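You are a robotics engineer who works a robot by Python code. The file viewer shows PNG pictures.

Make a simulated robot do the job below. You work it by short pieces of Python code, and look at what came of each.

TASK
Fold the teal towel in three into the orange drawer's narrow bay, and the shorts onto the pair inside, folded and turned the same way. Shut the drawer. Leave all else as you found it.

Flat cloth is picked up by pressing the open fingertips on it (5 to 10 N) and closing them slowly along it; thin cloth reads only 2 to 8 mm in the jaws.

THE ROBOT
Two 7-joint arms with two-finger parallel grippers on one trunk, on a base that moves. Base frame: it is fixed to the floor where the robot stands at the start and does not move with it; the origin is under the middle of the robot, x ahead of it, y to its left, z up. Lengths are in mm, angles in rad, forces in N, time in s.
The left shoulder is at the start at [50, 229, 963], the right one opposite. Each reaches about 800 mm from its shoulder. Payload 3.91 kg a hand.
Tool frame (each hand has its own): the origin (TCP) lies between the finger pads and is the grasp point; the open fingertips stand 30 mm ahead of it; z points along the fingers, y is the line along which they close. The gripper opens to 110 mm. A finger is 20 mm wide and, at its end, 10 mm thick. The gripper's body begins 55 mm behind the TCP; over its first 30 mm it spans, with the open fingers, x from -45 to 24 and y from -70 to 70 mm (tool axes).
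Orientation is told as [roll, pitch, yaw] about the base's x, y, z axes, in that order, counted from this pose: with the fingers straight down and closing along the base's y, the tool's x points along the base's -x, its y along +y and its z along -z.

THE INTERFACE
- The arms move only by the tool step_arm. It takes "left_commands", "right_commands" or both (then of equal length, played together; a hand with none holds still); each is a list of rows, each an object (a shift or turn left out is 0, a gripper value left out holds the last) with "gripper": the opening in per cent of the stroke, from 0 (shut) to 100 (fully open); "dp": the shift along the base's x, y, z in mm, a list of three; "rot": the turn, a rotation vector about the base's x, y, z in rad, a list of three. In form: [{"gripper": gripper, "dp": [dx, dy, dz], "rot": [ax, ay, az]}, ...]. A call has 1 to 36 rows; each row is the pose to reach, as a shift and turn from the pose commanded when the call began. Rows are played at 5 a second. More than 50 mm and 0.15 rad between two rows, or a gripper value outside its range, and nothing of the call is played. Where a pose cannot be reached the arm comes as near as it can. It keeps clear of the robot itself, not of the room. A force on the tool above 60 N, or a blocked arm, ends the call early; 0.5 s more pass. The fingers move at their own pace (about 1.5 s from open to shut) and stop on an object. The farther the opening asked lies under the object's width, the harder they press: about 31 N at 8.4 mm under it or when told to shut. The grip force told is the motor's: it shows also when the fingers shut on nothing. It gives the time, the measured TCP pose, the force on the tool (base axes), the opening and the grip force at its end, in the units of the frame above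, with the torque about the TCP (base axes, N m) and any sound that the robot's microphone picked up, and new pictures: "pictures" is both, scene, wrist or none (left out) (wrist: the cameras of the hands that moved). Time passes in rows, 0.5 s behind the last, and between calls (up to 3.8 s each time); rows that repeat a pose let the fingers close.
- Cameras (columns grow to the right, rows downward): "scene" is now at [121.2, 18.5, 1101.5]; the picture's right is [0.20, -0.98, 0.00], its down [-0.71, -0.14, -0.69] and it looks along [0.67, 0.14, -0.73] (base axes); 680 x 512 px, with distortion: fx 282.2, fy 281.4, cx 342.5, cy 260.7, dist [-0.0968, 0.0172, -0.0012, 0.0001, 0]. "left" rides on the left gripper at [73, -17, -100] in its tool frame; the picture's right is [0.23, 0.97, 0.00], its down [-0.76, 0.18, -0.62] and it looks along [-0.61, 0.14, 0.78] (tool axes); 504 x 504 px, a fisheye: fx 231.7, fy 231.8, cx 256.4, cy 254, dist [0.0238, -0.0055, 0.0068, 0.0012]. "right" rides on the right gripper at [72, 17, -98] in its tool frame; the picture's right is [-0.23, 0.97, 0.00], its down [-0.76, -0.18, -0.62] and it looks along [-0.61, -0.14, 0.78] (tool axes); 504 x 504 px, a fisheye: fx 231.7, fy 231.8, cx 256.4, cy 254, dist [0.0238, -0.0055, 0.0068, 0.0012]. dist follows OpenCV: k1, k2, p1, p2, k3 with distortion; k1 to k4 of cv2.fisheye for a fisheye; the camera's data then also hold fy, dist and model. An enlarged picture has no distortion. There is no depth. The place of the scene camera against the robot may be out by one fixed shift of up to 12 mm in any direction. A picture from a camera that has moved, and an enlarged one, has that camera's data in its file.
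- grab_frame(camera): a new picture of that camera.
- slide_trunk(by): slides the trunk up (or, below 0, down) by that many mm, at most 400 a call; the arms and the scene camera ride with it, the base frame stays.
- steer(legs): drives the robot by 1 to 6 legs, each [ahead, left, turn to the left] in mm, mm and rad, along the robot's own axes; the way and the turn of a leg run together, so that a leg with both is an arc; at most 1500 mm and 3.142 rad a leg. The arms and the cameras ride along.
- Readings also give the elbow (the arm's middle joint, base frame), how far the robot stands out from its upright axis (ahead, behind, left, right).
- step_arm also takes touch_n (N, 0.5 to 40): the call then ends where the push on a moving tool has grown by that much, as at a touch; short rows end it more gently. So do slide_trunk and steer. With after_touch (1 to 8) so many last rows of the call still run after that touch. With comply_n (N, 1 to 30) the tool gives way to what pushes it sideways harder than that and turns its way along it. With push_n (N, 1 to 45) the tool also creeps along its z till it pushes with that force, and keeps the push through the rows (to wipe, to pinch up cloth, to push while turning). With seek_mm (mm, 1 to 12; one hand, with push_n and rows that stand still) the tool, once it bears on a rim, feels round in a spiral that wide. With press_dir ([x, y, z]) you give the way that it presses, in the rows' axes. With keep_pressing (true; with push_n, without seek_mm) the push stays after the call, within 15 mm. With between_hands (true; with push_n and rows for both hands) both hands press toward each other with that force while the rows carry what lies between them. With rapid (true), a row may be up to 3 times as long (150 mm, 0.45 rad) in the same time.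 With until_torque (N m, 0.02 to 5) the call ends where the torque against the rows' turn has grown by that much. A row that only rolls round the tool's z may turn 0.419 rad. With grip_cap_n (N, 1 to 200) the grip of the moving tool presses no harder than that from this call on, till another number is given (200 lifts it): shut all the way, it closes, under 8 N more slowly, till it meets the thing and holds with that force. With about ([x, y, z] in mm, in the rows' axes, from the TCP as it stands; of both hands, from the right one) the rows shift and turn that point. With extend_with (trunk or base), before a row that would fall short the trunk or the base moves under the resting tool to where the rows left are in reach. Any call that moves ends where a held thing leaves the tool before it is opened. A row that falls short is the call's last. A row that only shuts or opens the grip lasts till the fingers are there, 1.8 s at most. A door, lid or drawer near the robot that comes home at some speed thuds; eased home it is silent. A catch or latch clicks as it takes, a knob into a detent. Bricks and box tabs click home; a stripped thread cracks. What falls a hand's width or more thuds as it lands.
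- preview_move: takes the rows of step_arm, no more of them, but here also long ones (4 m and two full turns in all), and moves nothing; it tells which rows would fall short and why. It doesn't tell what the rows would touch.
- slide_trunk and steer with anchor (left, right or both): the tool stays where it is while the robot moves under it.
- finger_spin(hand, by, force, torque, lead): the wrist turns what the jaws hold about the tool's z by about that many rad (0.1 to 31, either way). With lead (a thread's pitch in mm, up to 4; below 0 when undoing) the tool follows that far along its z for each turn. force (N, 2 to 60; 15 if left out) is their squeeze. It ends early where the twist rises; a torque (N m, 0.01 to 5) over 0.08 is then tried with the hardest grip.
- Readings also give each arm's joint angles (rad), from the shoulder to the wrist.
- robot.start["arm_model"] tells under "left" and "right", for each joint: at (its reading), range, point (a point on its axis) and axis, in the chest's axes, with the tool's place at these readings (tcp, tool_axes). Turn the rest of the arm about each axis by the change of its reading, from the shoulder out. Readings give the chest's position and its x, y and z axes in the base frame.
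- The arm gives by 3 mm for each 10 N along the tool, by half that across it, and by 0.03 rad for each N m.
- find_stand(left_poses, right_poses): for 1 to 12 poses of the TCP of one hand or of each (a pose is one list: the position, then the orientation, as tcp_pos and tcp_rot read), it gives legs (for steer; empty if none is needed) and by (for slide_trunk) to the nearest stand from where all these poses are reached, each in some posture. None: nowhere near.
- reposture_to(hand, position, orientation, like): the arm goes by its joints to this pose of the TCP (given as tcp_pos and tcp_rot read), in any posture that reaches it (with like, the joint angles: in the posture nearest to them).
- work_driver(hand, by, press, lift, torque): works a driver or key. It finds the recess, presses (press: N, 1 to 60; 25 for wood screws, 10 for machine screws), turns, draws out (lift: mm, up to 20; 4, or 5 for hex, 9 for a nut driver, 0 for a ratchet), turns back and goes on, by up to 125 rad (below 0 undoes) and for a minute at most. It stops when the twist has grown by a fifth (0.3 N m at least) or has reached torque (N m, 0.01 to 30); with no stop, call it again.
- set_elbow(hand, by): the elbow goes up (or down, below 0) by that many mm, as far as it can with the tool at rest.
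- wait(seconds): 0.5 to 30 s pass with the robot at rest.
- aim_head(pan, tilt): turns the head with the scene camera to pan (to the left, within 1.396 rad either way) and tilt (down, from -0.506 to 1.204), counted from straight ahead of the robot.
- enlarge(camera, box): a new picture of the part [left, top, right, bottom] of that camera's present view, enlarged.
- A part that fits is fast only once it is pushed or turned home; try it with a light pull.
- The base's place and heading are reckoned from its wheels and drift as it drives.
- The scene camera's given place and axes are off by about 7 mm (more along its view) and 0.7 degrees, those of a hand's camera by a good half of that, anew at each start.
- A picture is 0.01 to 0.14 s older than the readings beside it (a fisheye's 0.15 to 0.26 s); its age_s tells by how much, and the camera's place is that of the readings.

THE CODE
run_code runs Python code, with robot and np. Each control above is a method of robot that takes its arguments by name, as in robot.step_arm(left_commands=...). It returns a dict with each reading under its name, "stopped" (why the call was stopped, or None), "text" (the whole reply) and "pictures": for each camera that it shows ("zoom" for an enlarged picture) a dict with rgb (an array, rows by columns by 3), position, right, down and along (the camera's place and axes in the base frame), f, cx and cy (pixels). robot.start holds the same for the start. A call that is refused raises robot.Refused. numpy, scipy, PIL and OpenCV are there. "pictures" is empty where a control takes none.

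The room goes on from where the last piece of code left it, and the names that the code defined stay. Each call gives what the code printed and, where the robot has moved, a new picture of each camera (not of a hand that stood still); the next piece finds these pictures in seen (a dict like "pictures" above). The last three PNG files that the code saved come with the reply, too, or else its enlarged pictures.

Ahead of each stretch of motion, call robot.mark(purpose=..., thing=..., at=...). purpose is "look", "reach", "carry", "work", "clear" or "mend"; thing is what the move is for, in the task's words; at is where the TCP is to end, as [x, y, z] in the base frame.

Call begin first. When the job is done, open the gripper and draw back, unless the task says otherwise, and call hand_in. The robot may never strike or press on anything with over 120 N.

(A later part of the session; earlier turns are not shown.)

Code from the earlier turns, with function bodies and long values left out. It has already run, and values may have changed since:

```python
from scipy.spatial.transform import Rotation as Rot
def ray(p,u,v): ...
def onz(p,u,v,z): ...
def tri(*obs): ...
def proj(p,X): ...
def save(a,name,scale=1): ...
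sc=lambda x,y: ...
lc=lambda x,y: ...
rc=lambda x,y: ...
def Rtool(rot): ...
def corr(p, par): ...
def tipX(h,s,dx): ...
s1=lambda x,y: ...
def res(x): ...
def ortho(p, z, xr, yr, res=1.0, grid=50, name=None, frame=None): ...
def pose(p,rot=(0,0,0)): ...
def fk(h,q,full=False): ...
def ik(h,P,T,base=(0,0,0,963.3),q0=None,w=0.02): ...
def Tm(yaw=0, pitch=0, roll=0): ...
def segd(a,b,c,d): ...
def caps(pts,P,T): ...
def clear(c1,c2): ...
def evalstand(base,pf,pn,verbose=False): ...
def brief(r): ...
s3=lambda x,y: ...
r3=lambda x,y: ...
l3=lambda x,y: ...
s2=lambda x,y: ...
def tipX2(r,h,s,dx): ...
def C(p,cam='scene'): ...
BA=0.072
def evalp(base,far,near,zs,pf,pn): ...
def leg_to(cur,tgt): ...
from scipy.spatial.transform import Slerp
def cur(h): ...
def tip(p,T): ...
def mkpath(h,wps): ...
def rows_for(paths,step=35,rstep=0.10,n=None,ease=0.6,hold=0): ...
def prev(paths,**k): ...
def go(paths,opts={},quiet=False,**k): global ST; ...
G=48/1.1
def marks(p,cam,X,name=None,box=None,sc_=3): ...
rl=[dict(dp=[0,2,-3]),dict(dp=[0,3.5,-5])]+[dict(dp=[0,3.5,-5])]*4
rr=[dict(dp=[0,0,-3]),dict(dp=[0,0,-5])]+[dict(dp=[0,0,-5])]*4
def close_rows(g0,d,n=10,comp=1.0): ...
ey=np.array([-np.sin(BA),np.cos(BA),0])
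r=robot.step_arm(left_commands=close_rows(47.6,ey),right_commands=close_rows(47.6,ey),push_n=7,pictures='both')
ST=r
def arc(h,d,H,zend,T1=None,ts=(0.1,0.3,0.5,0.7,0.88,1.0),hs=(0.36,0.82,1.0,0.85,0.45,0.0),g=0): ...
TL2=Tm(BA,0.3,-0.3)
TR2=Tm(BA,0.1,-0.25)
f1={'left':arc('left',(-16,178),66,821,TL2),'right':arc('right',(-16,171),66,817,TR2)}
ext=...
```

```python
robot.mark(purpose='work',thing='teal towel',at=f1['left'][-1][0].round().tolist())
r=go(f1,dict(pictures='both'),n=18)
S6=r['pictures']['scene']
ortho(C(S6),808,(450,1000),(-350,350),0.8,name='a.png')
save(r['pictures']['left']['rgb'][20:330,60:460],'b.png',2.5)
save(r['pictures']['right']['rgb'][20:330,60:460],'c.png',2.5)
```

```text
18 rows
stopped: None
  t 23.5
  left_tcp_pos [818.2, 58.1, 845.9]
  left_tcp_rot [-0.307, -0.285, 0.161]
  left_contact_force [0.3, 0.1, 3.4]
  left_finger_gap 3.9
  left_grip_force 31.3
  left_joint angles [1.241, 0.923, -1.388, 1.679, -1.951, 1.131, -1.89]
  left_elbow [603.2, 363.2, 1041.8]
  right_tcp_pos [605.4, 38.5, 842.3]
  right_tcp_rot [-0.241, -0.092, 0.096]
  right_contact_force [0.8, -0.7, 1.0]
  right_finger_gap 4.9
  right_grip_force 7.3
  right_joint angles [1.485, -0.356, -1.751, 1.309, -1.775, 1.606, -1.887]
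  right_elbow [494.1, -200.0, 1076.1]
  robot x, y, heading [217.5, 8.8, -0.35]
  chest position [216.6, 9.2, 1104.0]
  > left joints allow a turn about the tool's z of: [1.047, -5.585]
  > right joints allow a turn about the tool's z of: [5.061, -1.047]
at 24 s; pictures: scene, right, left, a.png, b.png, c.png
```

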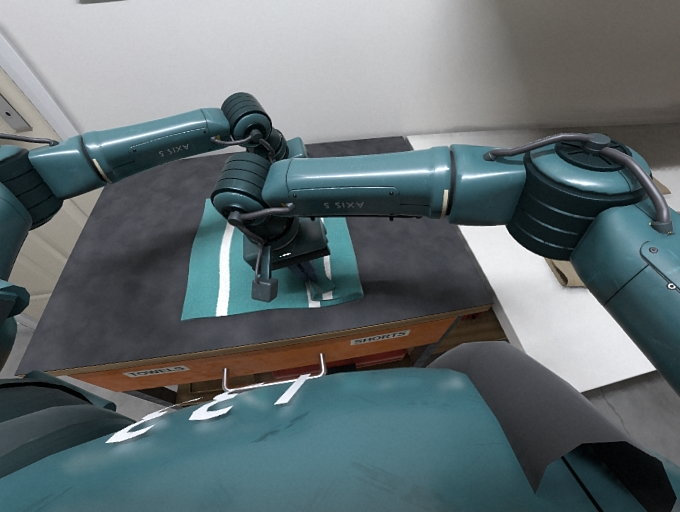

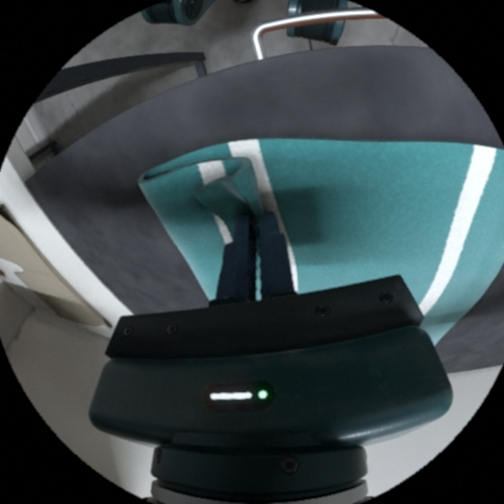

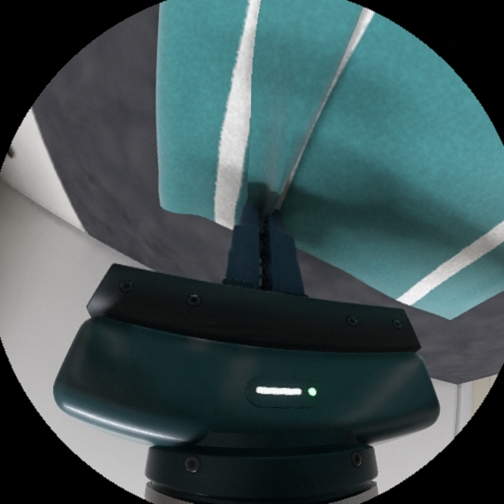

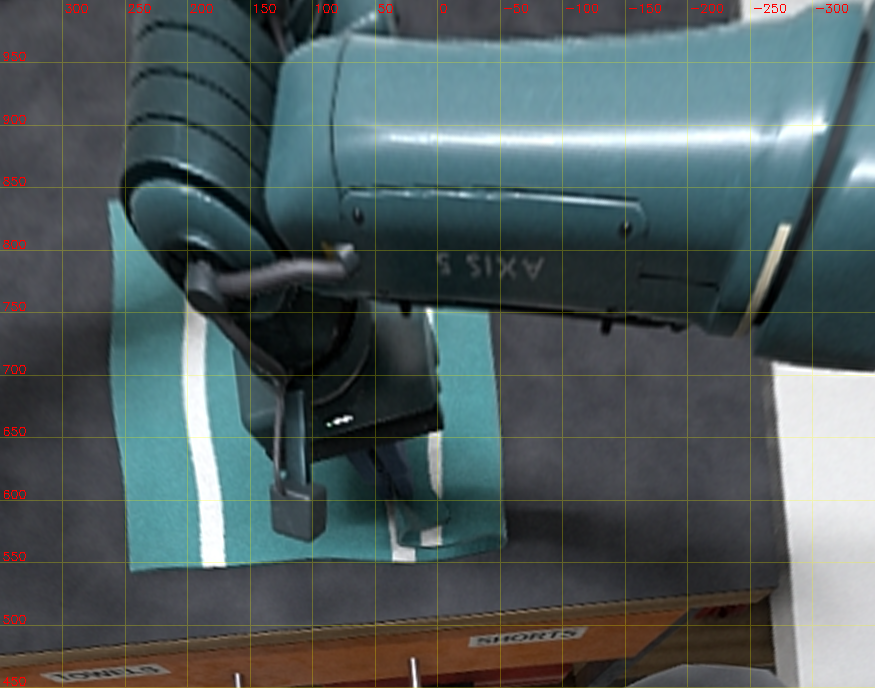

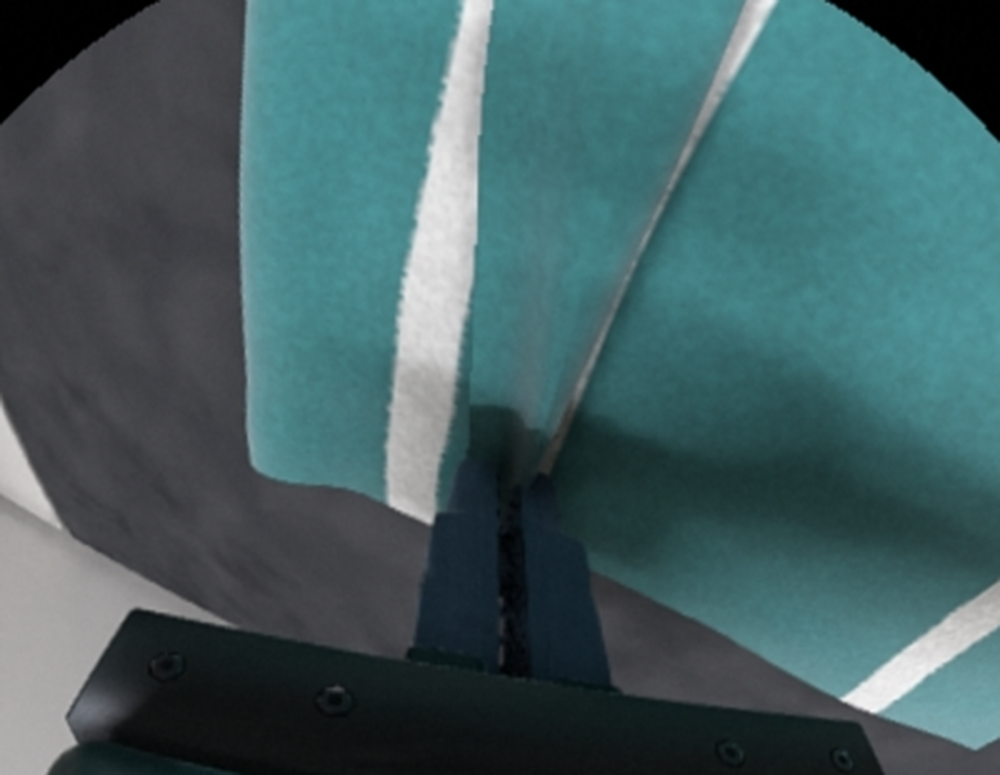

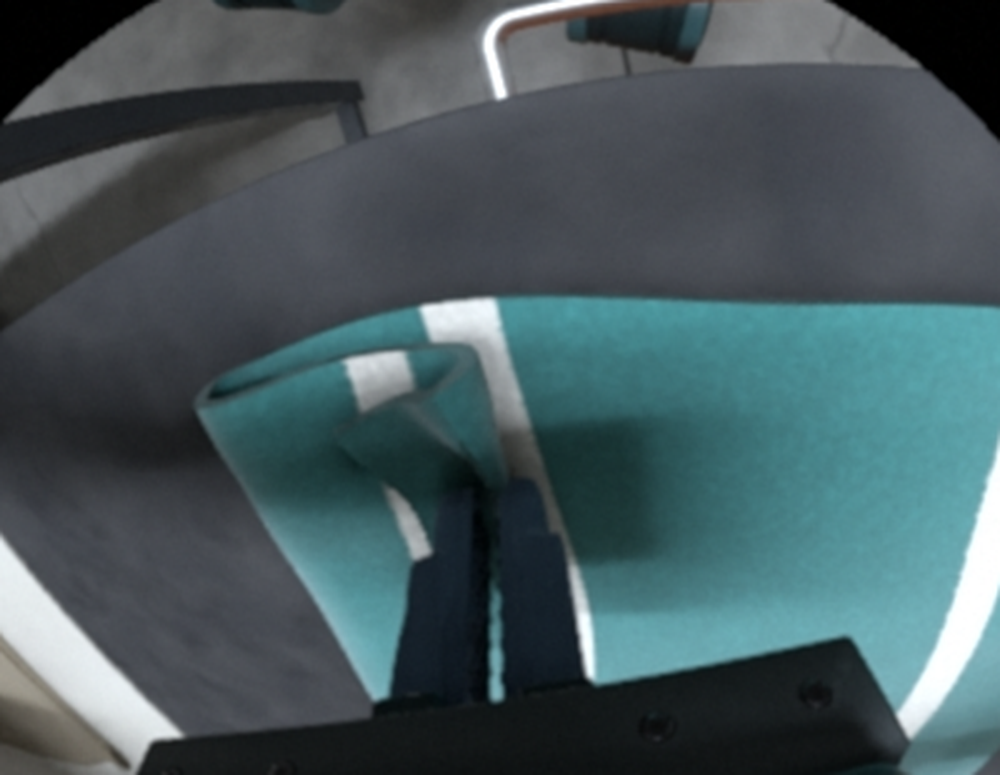

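```python
def tipnow(h):
    P0,T0,_=cur(h);return P0+30*T0[:,2]
def rel(h,pitch,steps,sgn=1):
    t0=tipnow(h);out=[]
    for (dy,dz,roll,g) in steps:
        T=Tm(BA,pitch,roll*sgn);out.append((tip(t0+ey*dy*sgn+[0,0,dz],T),T,g))
    return out
st=[(12,3,-0.12,27),(58,3,0.05,27),(88,18,0.2,30),(105,70,0.2,G)]
rl={'left':rel('left',0.3,st),'right':rel('right',0.1,st)}
prev(rl,n=14)
robot.mark(purpose='clear',thing='teal towel',at=rl['left'][-1][0].round().tolist())
r=go(rl,dict(pictures='both'),n=14,ease=0.3)
S7=r['pictures']['scene']
ortho(C(r['pictures']['left'],'left'),808,(450,1000),(-200,350),0.7,name='a.png')
ortho(C(r['pictures']['right'],'right'),808,(450,1000),(-200,350),0.7,name='b.png');
```

```text
14 rows: every row is in reach
14 rows
stopped: None
  t 26.7
  left_tcp_pos [811.1, 149.0, 914.7]
  left_tcp_rot [0.209, -0.293, 0.01]
  left_contact_force [0.0, -0.1, -0.1]
  left_finger_gap 48.4
  left_grip_force 0.1
  left_joint angles [1.47, 0.956, -1.468, 1.723, -1.979, 1.663, -2.011]
  left_elbow [607.1, 369.0, 1085.0]
  right_tcp_pos [598.5, 130.4, 912.7]
  right_tcp_rot [0.199, -0.103, 0.052]
  right_contact_force [0.3, -0.2, 0.3]
  right_finger_gap 48.1
  right_grip_force 0.1
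  right_joint angles [1.475, -0.374, -1.503, 1.323, -1.726, 1.429, -1.861]
  right_elbow [494.0, -195.0, 1077.1]
  robot x, y, heading [217.5, 8.8, -0.35]
  chest position [216.6, 8.9, 1102.6]
  > left joints allow a turn about the tool's z of: [1.047, -5.236]
  > right joints allow a turn about the tool's z of: [4.887, -1.047]
at 27 s; pictures: scene, right, left, a.png, b.png
```

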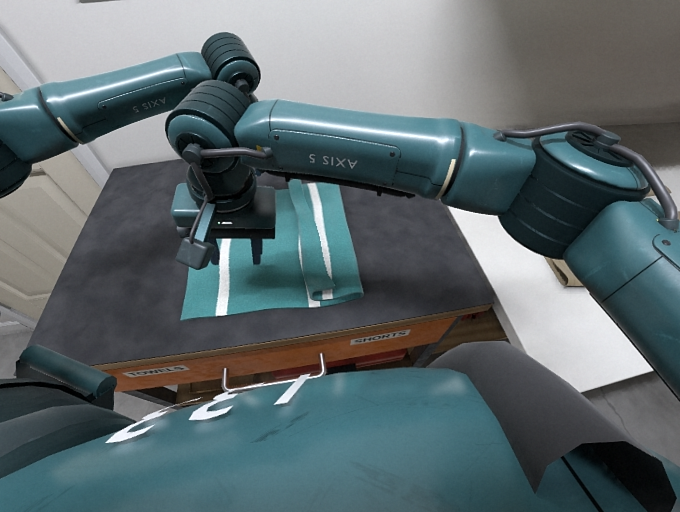

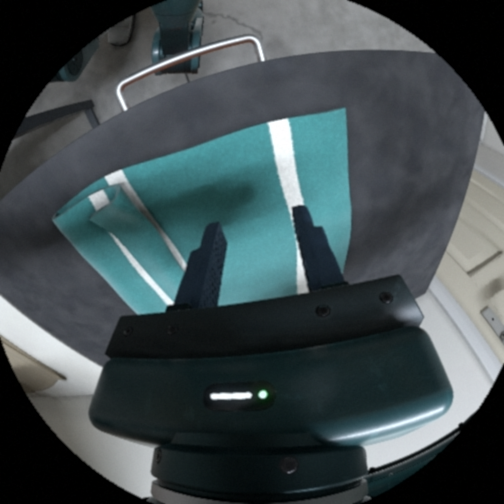

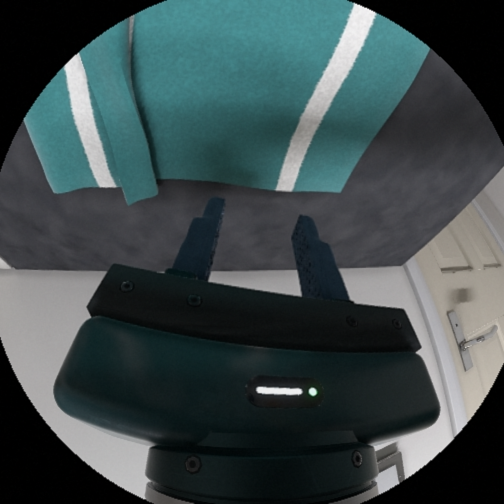

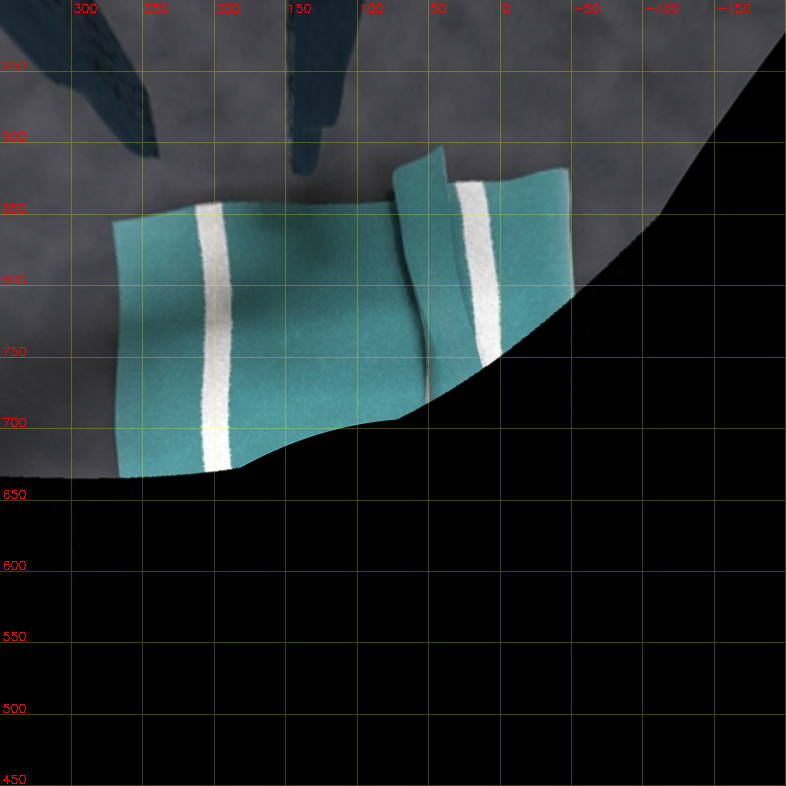

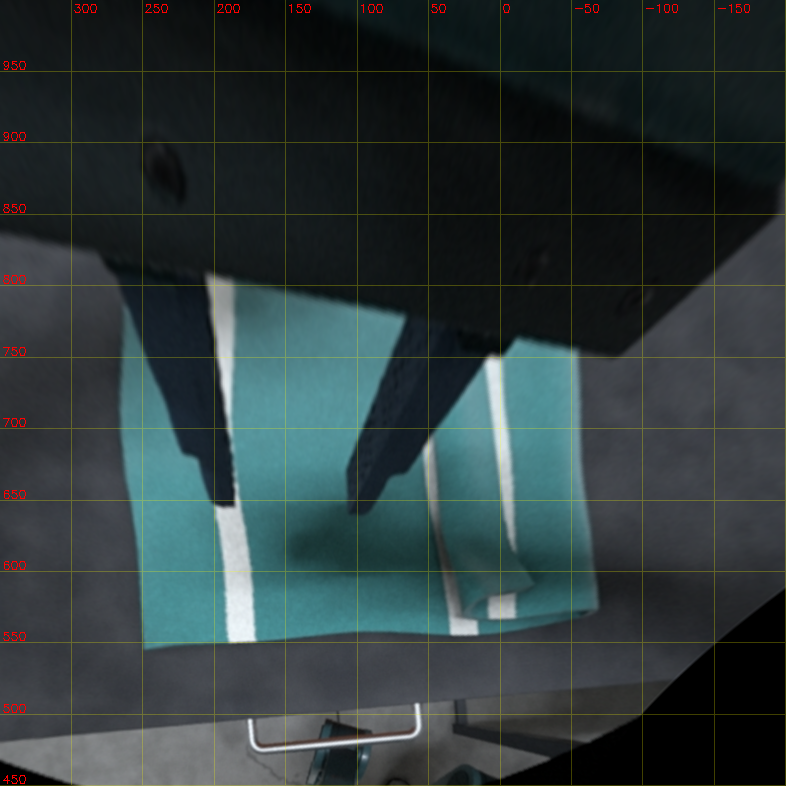

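```python
a=robot.enlarge(camera='scene',box=[255,165,405,315])['pictures']['zoom']
b=robot.enlarge(camera='right',box=[45,150,205,310])['pictures']['zoom']
c=robot.enlarge(camera='left',box=[20,20,220,220])['pictures']['zoom']
save(a['rgb'],'a.png',1.6);save(b['rgb'],'b.png',1.6);save(c['rgb'],'c.png',1.6)
```

```text
at 27 s; pictures: a.png, b.png, c.png
```

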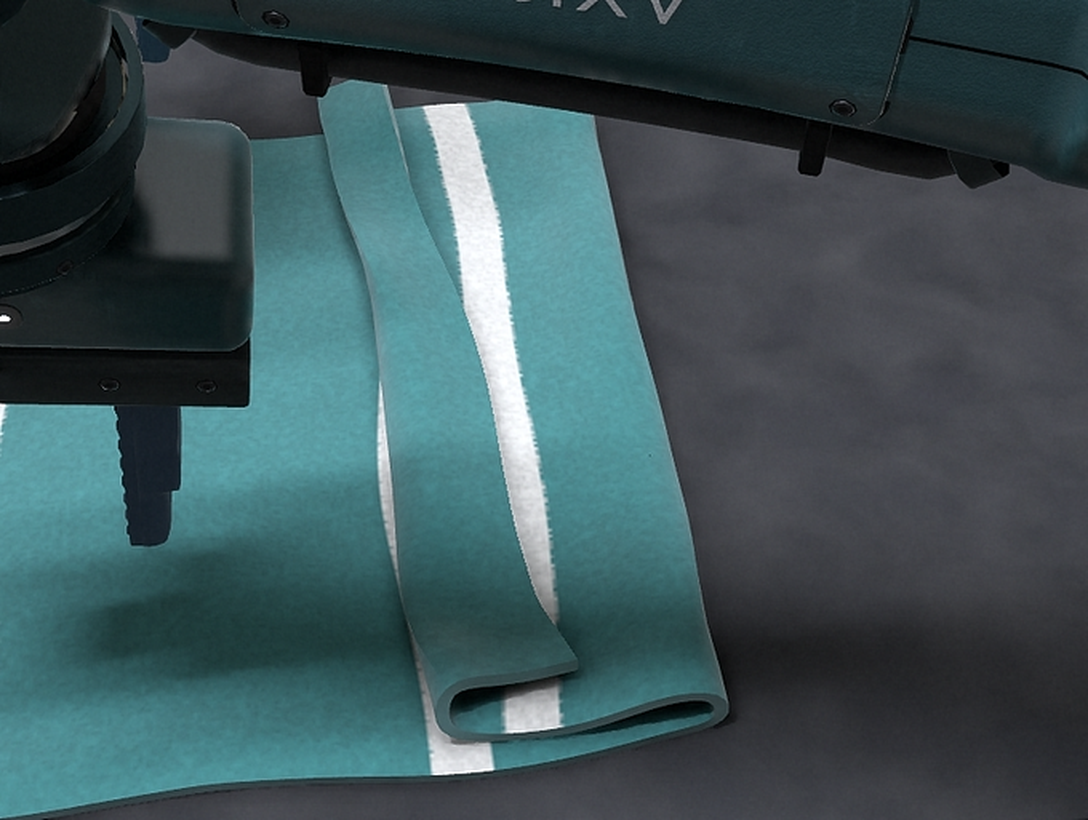

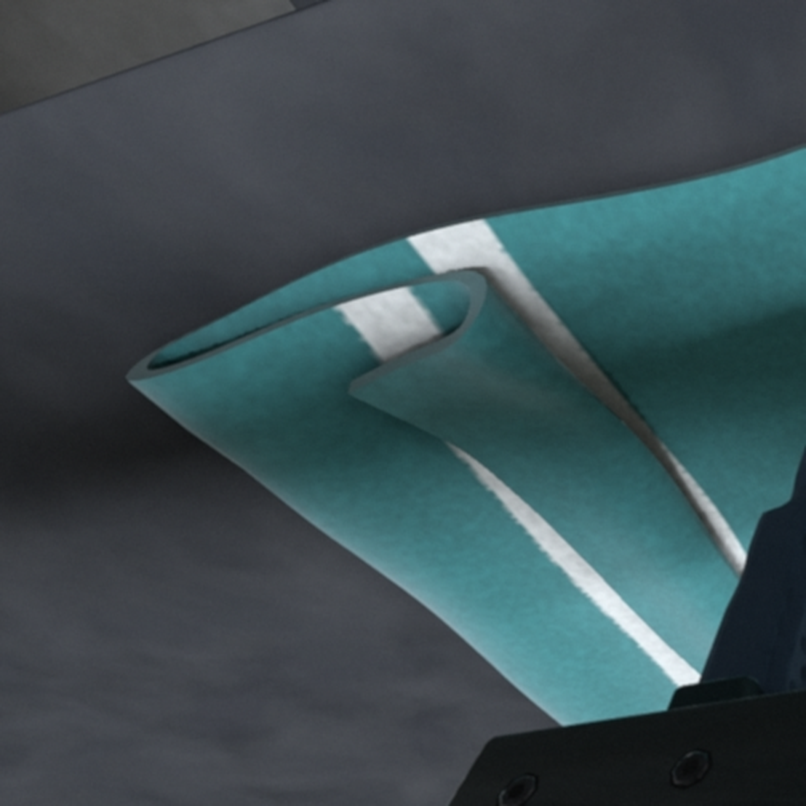

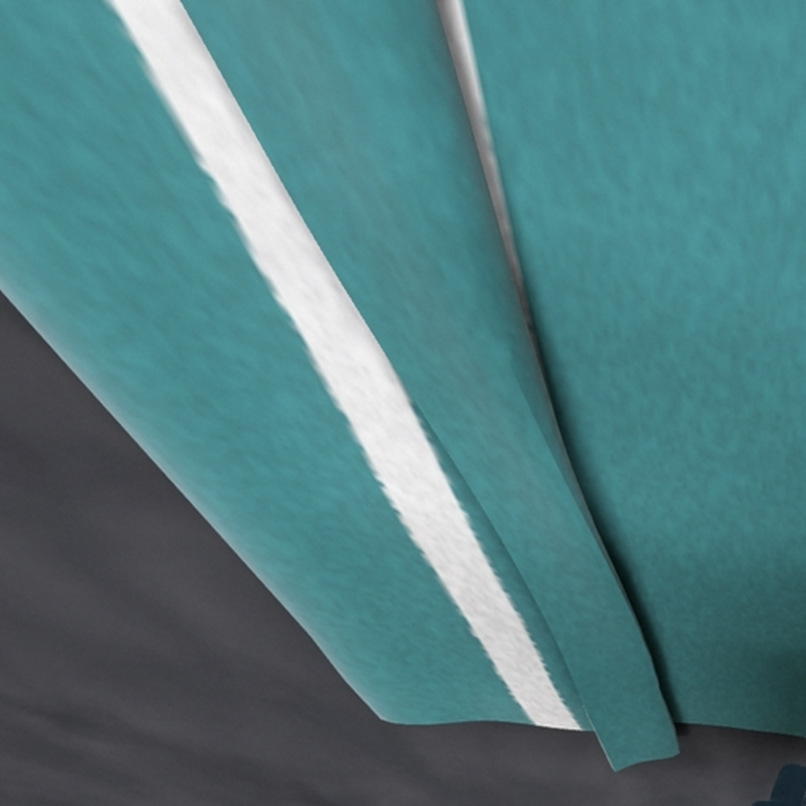

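```python
A=lambda x,y:(C(a),x/1.6,y/1.6);B=lambda x,y:(C(b,'right'),x/1.6,y/1.6);Cc=lambda x,y:(C(c,'left'),x/1.6,y/1.6)
print('hem near corner',tri(A(577,664),B(350,388)))
print('fold near end',tri(A(727,707),B(130,377)))
print('flap stripe R',tri(A(562,728),B(340,306)))
print('flap stripe L',tri(A(505,735),B(408,288)))
print('base stripe R',tri(A(494,771),B(408,238)))
print('base stripe L',tri(A(430,774),B(485,220)))
print('far stripe R',tri(A(470,104),Cc(536,726)))
print('far stripe L',tri(A(423,106),Cc(580,729)))
print('far hem',tri(A(386,84),Cc(617,770)))
for uv in [(530,585),(510,500),(490,390),(465,305),(430,230),(405,160)]: print(onz(*A(*uv),822),onz(*A(*uv),812))
```

```text
hem near corner (array([581.3, -11.2, 821.4]), [3.2, 3.2])
fold near end (array([566.5, -56.2, 816.3]), [4.4, 4.4])
flap stripe R (array([564.7,  -5.5, 811.4]), [3.0, 3.0])
flap stripe L (array([564.2,  11.9, 811. ]), [3.2, 3.2])
base stripe R (array([555.1,  16. , 804.6]), [2.8, 2.8])
base stripe L (array([555.3,  35.4, 804.8]), [2.5, 2.5])
far stripe R (array([873.2,  13.6, 804.5]), [3.3, 3.3])
far stripe L (array([869.3,  33.4, 807.5]), [3.0, 3.0])
far hem (array([885.2,  48. , 812. ]), [6.5, 6.5])
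[607.561   2.342 822.   ] [614.295   2.435 812.   ]
[641.821   7.108 822.   ] [649.415   7.32  812.   ]
[690.438  11.854 822.   ] [699.252  12.185 812.   ]
[732.258  19.373 822.   ] [742.122  19.893 812.   ]
[772.905  31.502 822.   ] [783.789  32.327 812.   ]
[813.797  40.763 822.   ] [825.708  41.82  812.   ]
at 27 s; pictures: none, as the robot has not moved
```

```python
def W(p,pitch,roll,g=None,yaw=None):
    T=Tm(BA if yaw is None else yaw,pitch,roll);return (tip(p,T),T,g)
pl={'left':[W((803,50,862),.3,.15,10),W((799,6,835),.3,.15,0),W((798,6,815),.3,.15,0),W((794,55,814.5),.3,.15,0),W((789,118,814),.3,.15,0),W((787,140,835),.3,.15,0),W((792,152,875),.3,.15,10)],
    'right':[W((620,25,860),.1,.15,10),W((622,-20,832),.1,.15,0),W((621,-20,810.8),.1,.15,0),W((617,30,810.3),.1,.15,0),W((612,98,809.8),.1,.18,0),W((608,118,831),.1,.2,0),W((602,130,872),.1,.2,10)]}
prev(pl,n=30)
base=(216.6,9,-0.35,1103.9)
for i in range(7):
    ql,el,_,p_l=ik('left',pl['left'][i][0],pl['left'][i][1],base,ST['left_joint angles']);qr,er,_,p_r=ik('right',pl['right'][i][0],pl['right'][i][1],base,ST['right_joint angles'])
    print(el,er,round(clear(caps(p_l,*pl['left'][i][:2]),caps(p_r,*pl['right'][i][:2]))))
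```

```text
30 rows: every row is in reach
0.0 0.0 8
0.0 0.0 2
0.0 0.0 3
0.0 0.0 2
0.0 0.0 2
0.0 0.0 4
0.0 0.0 15
at 27 s; pictures: scene
```

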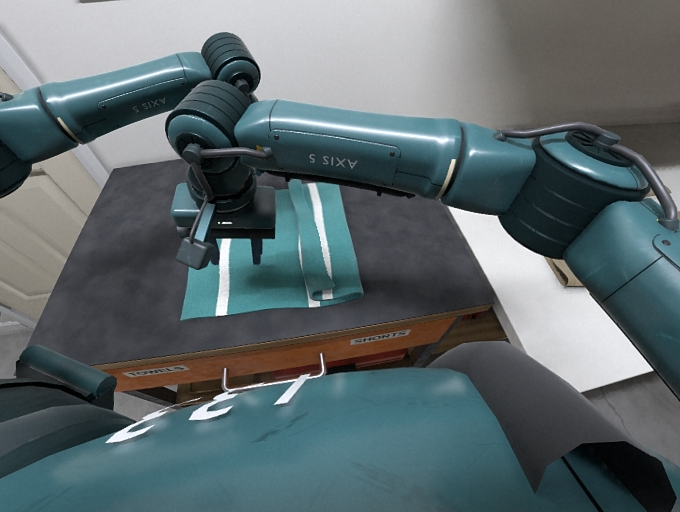

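```python
pl={'left':[W((818,53,862),.3,.15,10),W((814,9,835),.3,.15,0),W((813,9,815),.3,.15,0),W((809,58,814.5),.3,.15,0),W((804,121,814),.3,.15,0),W((803,142,835),.3,.15,0),W((808,152,875),.3,.15,10)],
    'right':[W((615,25,860),.1,.15,10),W((618,-21,832),.1,.15,0),W((617,-21,810.8),.1,.15,0),W((613,30,810.3),.1,.15,0),W((608,98,809.8),.1,.18,0),W((604,118,831),.1,.2,0),W((598,130,872),.1,.2,10)]}
robot.mark(purpose='mend',thing='teal towel',at=pl['left'][-1][0].round().tolist())
r=go(pl,dict(pictures='both'),n=30,ease=0.3)
S8=r['pictures']['scene']
ortho(C(r['pictures']['left'],'left'),807,(450,1000),(-200,350),0.7,name='a.png')
ortho(C(r['pictures']['right'],'right'),807,(450,1000),(-200,350),0.7,name='b.png');
```

```text
30 rows
stopped: None
  t 33.5
  left_tcp_pos [799.9, 146.5, 903.3]
  left_tcp_rot [0.157, -0.3, 0.03]
  left_contact_force [-0.2, 0.2, -0.2]
  left_finger_gap 10.7
  left_grip_force 0.2
  left_joint angles [1.435, 0.993, -1.463, 1.782, -1.981, 1.606, -1.965]
  left_elbow [600.0, 377.9, 1080.8]
  right_tcp_pos [595.1, 124.2, 901.2]
  right_tcp_rot [0.204, -0.096, 0.049]
  right_contact_force [0.2, -0.1, 0.0]
  right_finger_gap 10.7
  right_grip_force 0.3
  right_joint angles [1.424, -0.349, -1.504, 1.354, -1.766, 1.433, -1.855]
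  right_elbow [493.1, -201.9, 1063.9]
  robot x, y, heading [217.5, 8.8, -0.35]
  chest position [216.7, 8.9, 1104.3]
  > left joints allow a turn about the tool's z of: [1.047, -5.236]
  > right joints allow a turn about the tool's z of: [4.887, -1.047]
at 33 s; pictures: scene, right, left, a.png, b.png
```

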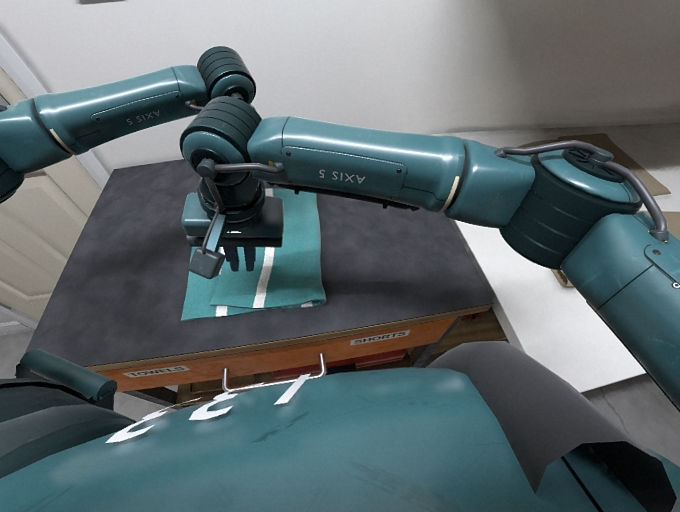

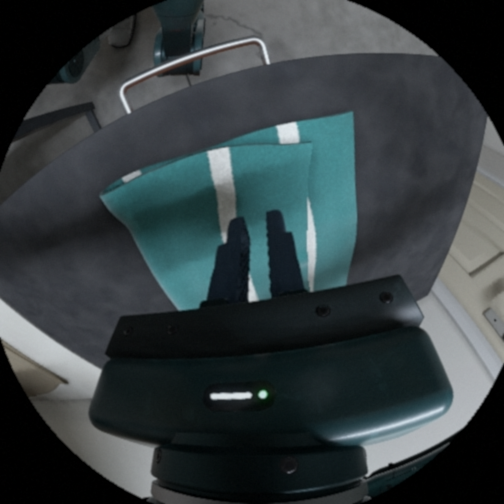

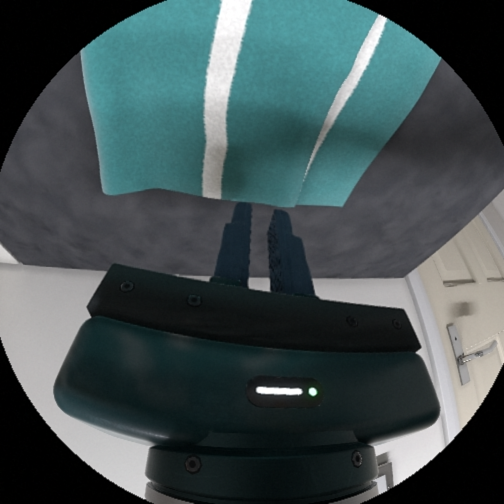

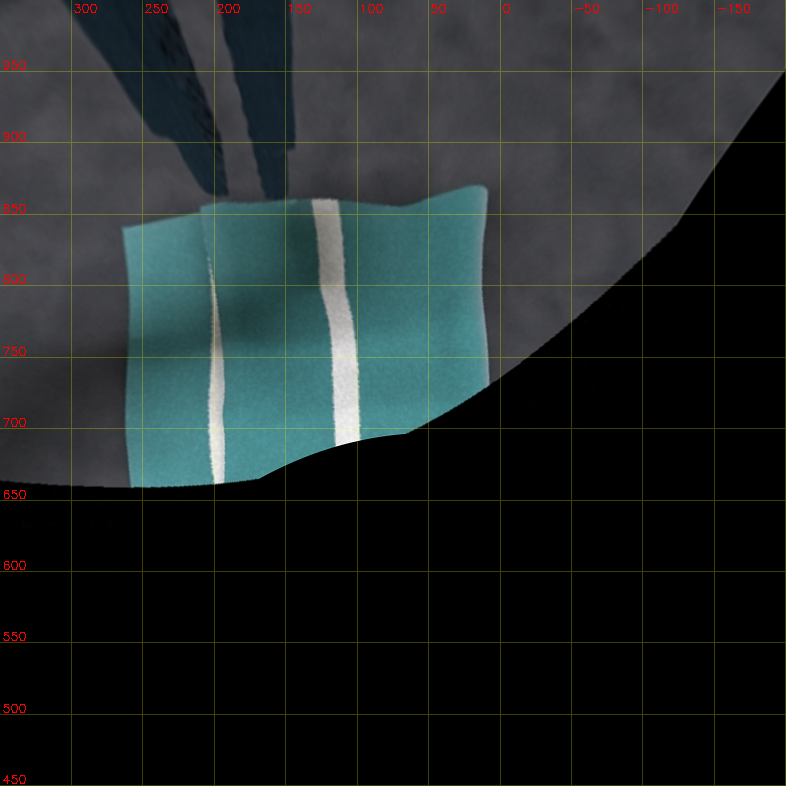

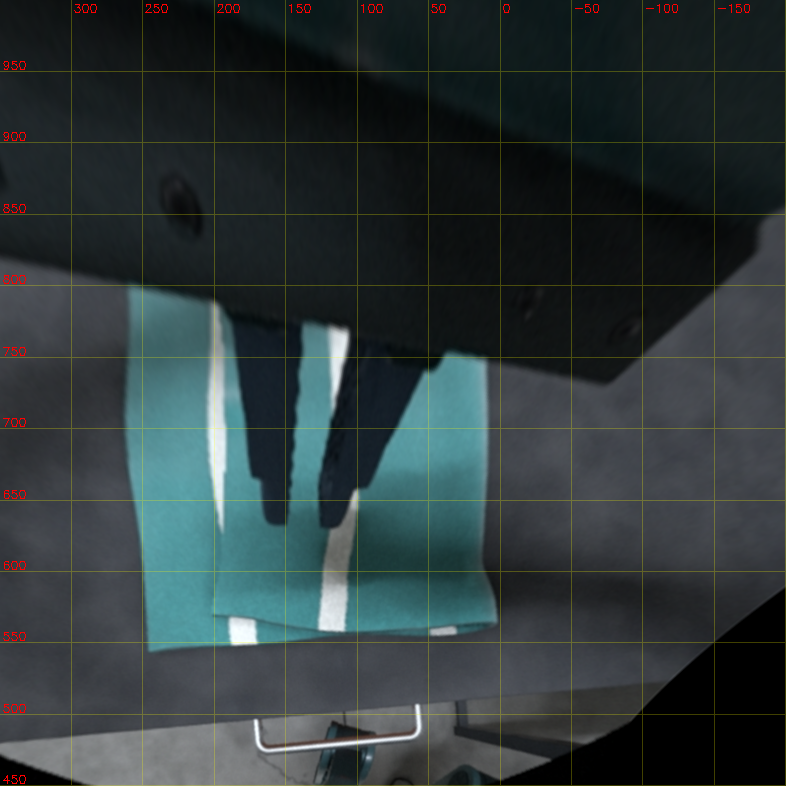

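```python
bk={'left':[W((807,100,850),.3,.15,0),W((806,88,826),.3,.15,0),W((806,87,814.2),.3,.15,0),W((809,35,814.2),.3,.15,0),W((812,-21,814.6),.3,.15,0),W((812,-21,830),.3,.15,0),W((812,5,868),.3,.1,20)],
    'right':[W((605,90,846),.1,.17,0),W((608,81,822),.1,.15,0),W((608,80,809.8),.1,.15,0),W((610,28,809.8),.1,.15,0),W((612,-28,810.2),.1,.15,0),W((612,-28,826),.1,.15,0),W((600,-2,864),.1,.1,20)]}
prev(bk,n=28)
robot.mark(purpose='mend',thing='teal towel',at=bk['left'][-1][0].round().tolist())
# three parts joined into one flowing call: down, slide, up
def seq(parts):
    global ST
    keep=ST;rows={};off={h:cur(h) for h in parts[0][0]}
    try:
        for paths,kw in parts:
            rw=rows_for(paths,**kw);S=dict(ST)
            for h in paths:
                P0,T0,_=cur(h);Pa,Ta,_=off[h]
                for row in rw[h+'_commands']:
                    P=P0+row['dp'];T=Rot.from_rotvec(row['rot']).as_matrix()@T0
                    q=dict(dp=(P-Pa).round(2).tolist(),rot=Rot.from_matrix(T@Ta.T).as_rotvec().round(4).tolist())
                    if 'gripper' in row: q['gripper']=row['gripper'];S[h+'_finger_gap']=row['gripper']*1.1
                    rows.setdefault(h+'_commands',[]).append(q)
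                S[h+'_tcp_pos']=P.tolist();S[h+'_tcp_rot']=Rot.from_matrix(T@np.diag([-1,1,-1.])).as_euler('xyz').tolist()
            ST=S
    finally: ST=keep
    return rows
def run(rows,**o):
    global ST
    r=robot.step_arm(**rows,**o);ST=r;print(len(next(iter(rows.values()))),'rows');brief(r);return r
sub=lambda d,i,j:{h:v[i:j] for h,v in d.items()}
rows=seq([(sub(bk,0,3),dict(n=7,ease=0.9)),(sub(bk,3,5),dict(n=12,ease=0.9,hold=1)),(sub(bk,5,7),dict(n=5,ease=0.8))])
r=run(rows,pictures='both')
ortho(C(r['pictures']['left'],'left'),807,(450,1000),(-200,350),0.7,name='a.png')
ortho(C(r['pictures']['right'],'right'),807,(450,1000),(-200,350),0.7,name='b.png');
```

```text
28 rows: every row is in reach
25 rows
stopped: None
  t 38.9
  left_tcp_pos [803.1, 1.0, 896.7]
  left_tcp_rot [0.107, -0.295, 0.044]
  left_contact_force [0.0, -0.1, -0.1]
  left_finger_gap 22.4
  left_grip_force 0.2
  left_joint angles [1.435, 0.583, -1.457, 1.529, -1.997, 1.637, -1.812]
  left_elbow [646.0, 261.1, 1070.0]
  right_tcp_pos [596.9, -5.6, 893.0]
  right_tcp_rot [0.1, -0.098, 0.066]
  right_contact_force [0.2, -0.3, 0.1]
  right_finger_gap 22.4
  right_grip_force 0.1
  right_joint angles [1.463, 0.0, -1.539, 1.658, -1.735, 1.487, -1.904]
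  right_elbow [482.2, -310.0, 1071.0]
  robot x, y, heading [217.5, 8.8, -0.35]
  chest position [216.7, 8.8, 1103.8]
  > left joints allow a turn about the tool's z of: [1.222, -5.061]
  > right joints allow a turn about the tool's z of: [5.061, -1.047]
at 39 s; pictures: scene, right, left, a.png, b.png
```

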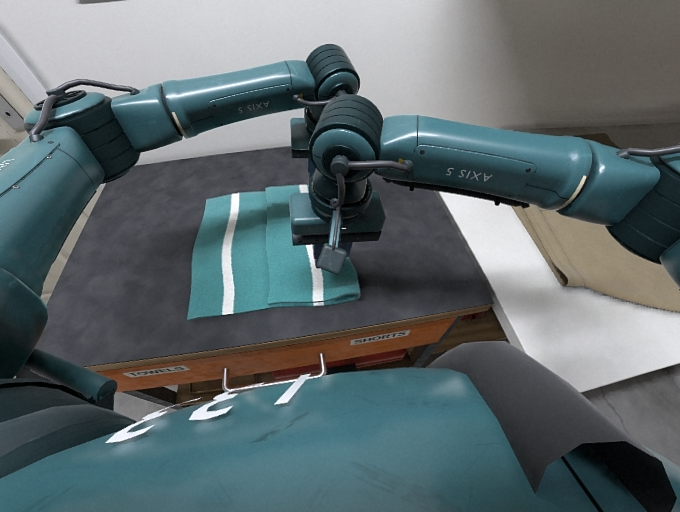

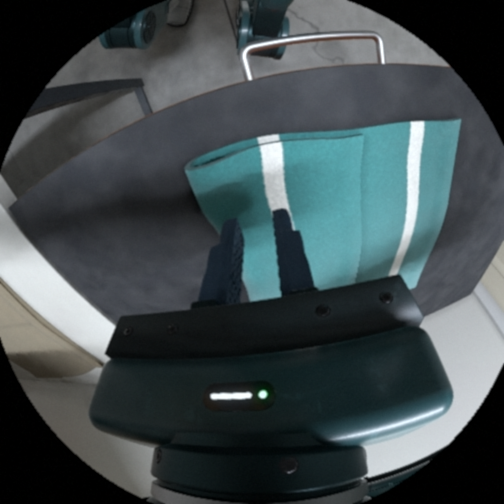

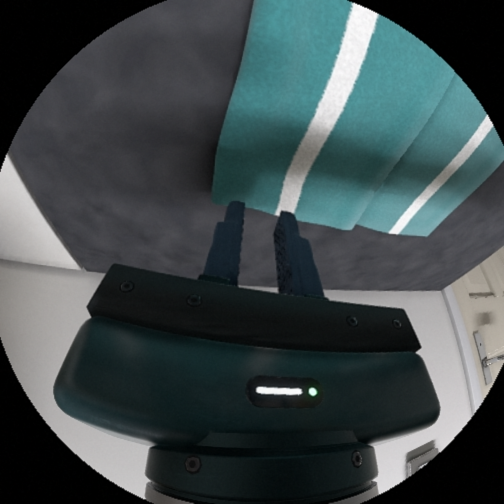

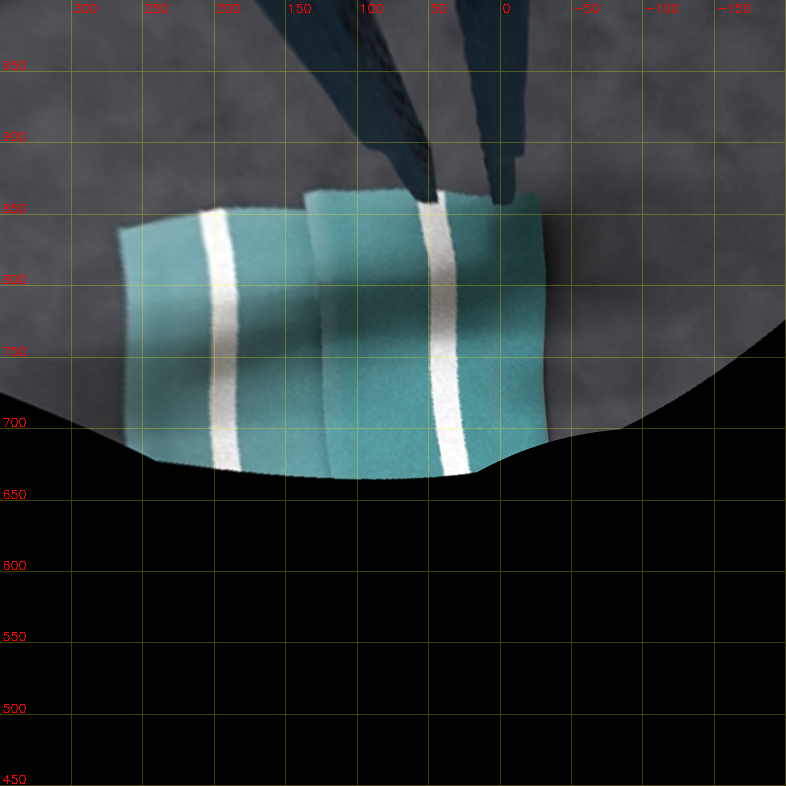

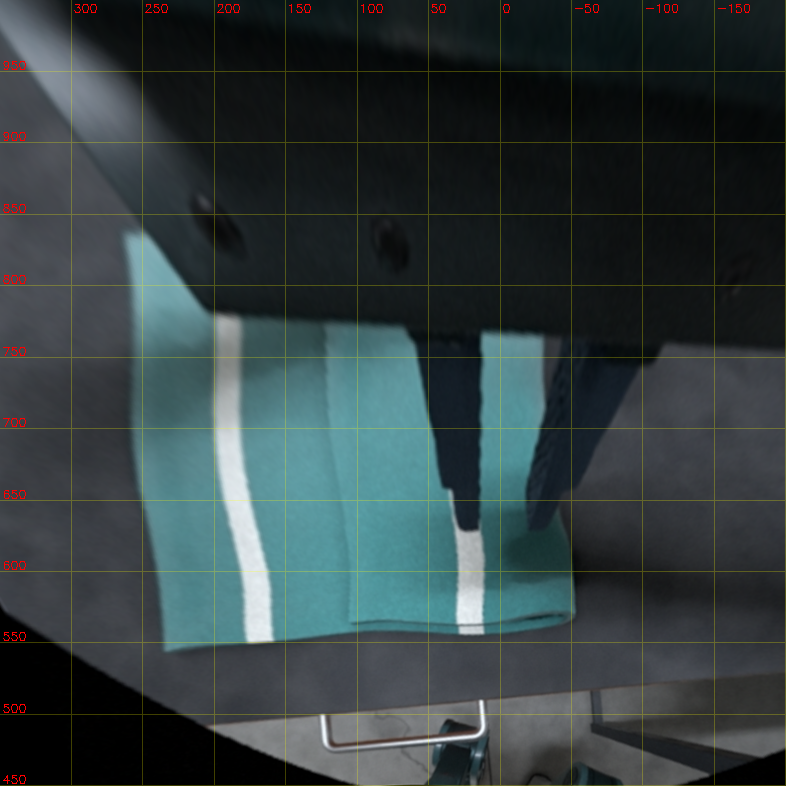

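```python
robot.mark(purpose='reach',thing='teal towel',at=[797,137,897])
r=robot.steer(legs=[leg_to(ST['robot x, y, heading'],(210,145,-0.35))]);brief(r);ST=r
S9=r['pictures']['scene']
R9=robot.grab_frame(camera='right')['pictures']['right']
L9=robot.grab_frame(camera='left')['pictures']['left']
ortho(C(L9,'left'),805,(650,900),(-80,320),0.4,grid=20,name='a.png')
ortho(C(R9,'right'),805,(500,750),(-80,320),0.4,grid=20,name='b.png');
```

```text
stopped: None
  t 40.9
  left_tcp_pos [793.6, 141.8, 896.5]
  left_tcp_rot [0.106, -0.295, 0.045]
  left_contact_force [0.1, 0.0, -0.3]
  left_finger_gap 22.4
  left_grip_force 0.1
  left_joint angles [1.435, 0.585, -1.457, 1.531, -1.997, 1.637, -1.813]
  left_elbow [636.1, 401.0, 1069.9]
  right_tcp_pos [587.6, 133.7, 893.2]
  right_tcp_rot [0.1, -0.098, 0.068]
  right_contact_force [0.1, -0.3, 0.3]
  right_finger_gap 22.4
  right_grip_force 0.0
  right_joint angles [1.464, 0.0, -1.539, 1.656, -1.735, 1.485, -1.906]
  right_elbow [474.0, -171.1, 1071.0]
  robot x, y, heading [204.9, 149.3, -0.347]
  chest position [207.3, 147.0, 1104.0]
at 41 s; pictures: scene, right, left, a.png, b.png
```

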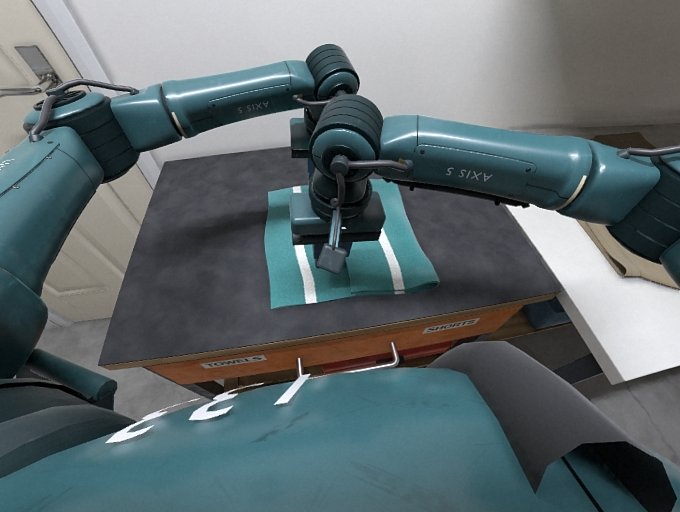

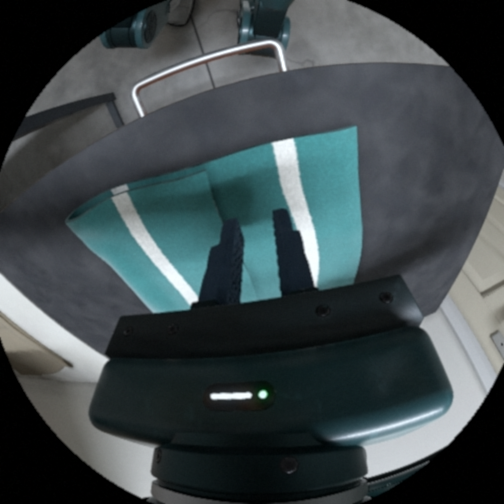

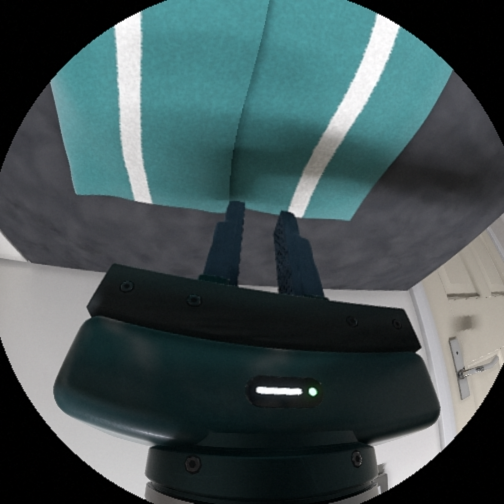

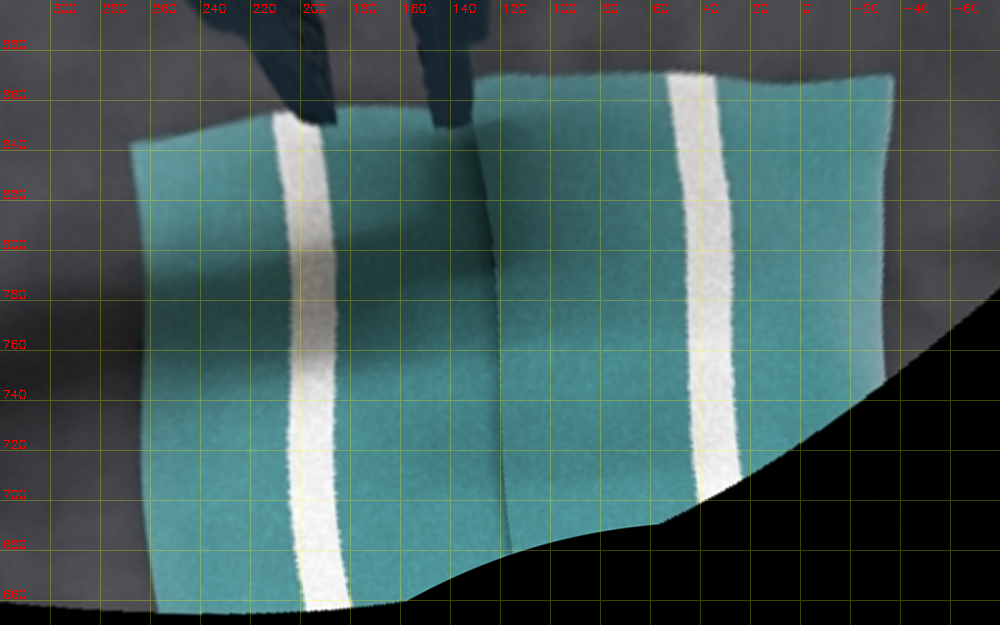

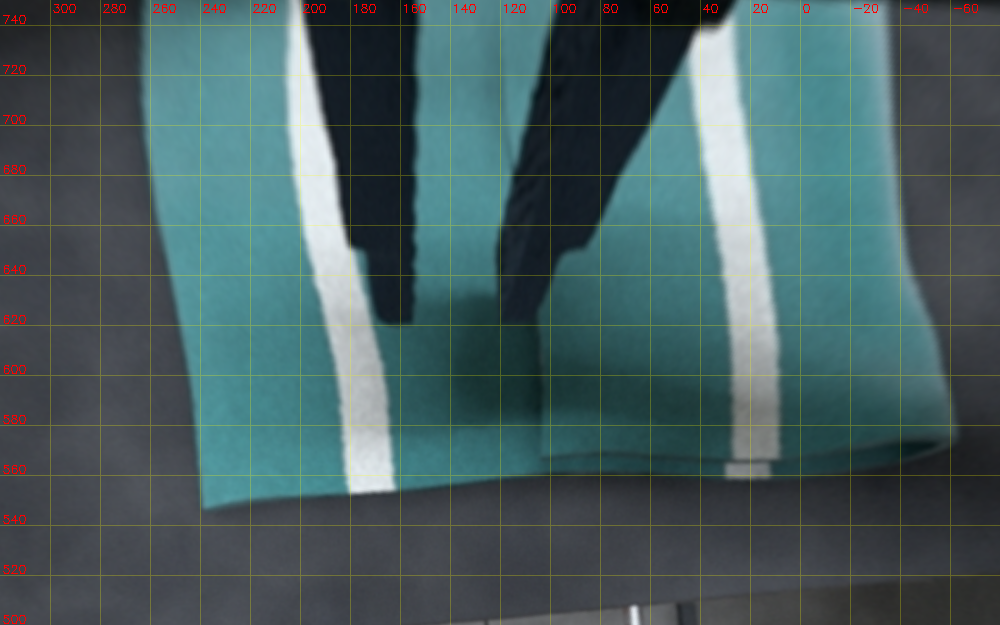

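```python
G2=30/1.1
ap={'left':[W((804,215,848),.3,.02,G2),W((804,241,828),.3,0,G2),W((805,241,816),.3,0,G2)],
    'right':[W((591,198,844),.1,.02,G2),W((592,221,823),.1,0,G2),W((592,221,811),.1,0,G2)]}
f2={'left':[W((808,228,810),.3,0),W((815,125,885),.3,.2),W((822,30,822),.3,.4),W((826,-20,850),.3,.3)],
    'right':[W((592,208,805),.1,0),W((600,110,880),.1,.2),W((608,10,820),.1,.45),W((612,-40,850),.1,.3)]}
prev({h:ap[h]+f2[h] for h in ap},n=30)
robot.mark(purpose='reach',thing='teal towel',at=ap['left'][-1][0].round().tolist())
r=go(ap,dict(pictures='wrist'),n=8,ease=0.8)
ortho(C(r['pictures']['left'],'left'),805,(720,880),(160,320),0.25,grid=10,name='a.png')
ortho(C(r['pictures']['right'],'right'),805,(520,680),(150,310),0.25,grid=10,name='b.png');
```

```text
30 rows: left hand would fall short: row 30 (row 30: the arm is stretched; short by 9.0 mm and 0.017 rad; no clear posture reaches the last pose from here; it does with the base 100.0 mm ahead and 0.0 to the left; it does with the tool turned by [-0.157, -0.175, -0.105] rad about the base axes; with extend_with the robot looks for a place from which the rows are in reach)
8 rows
stopped: None
  t 42.9
  left_tcp_pos [796.7, 240.8, 844.0]
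  left_tcp_rot [0.0, -0.298, 0.073]
  left_contact_force [0.1, 0.0, 0.1]
  left_finger_gap 30.4
  left_grip_force 0.0
  left_joint angles [1.297, 0.916, -1.449, 1.709, -2.032, 1.396, -1.901]
  left_elbow [597.0, 498.9, 1051.1]
  right_tcp_pos [589.4, 221.6, 840.6]
  right_tcp_rot [-0.004, -0.1, 0.071]
  right_contact_force [0.4, 0.0, -0.1]
  right_finger_gap 28.3
  right_grip_force 0.1
  right_joint angles [1.41, -0.339, -1.67, 1.333, -1.803, 1.464, -1.864]
  right_elbow [482.9, -66.0, 1056.1]
  robot x, y, heading [204.9, 149.6, -0.347]
  chest position [207.4, 147.2, 1104.0]
  > left joints allow a turn about the tool's z of: [1.047, -5.411]
  > right joints allow a turn about the tool's z of: [4.363, -1.047]
at 43 s; pictures: scene, right, left, a.png, b.png
```

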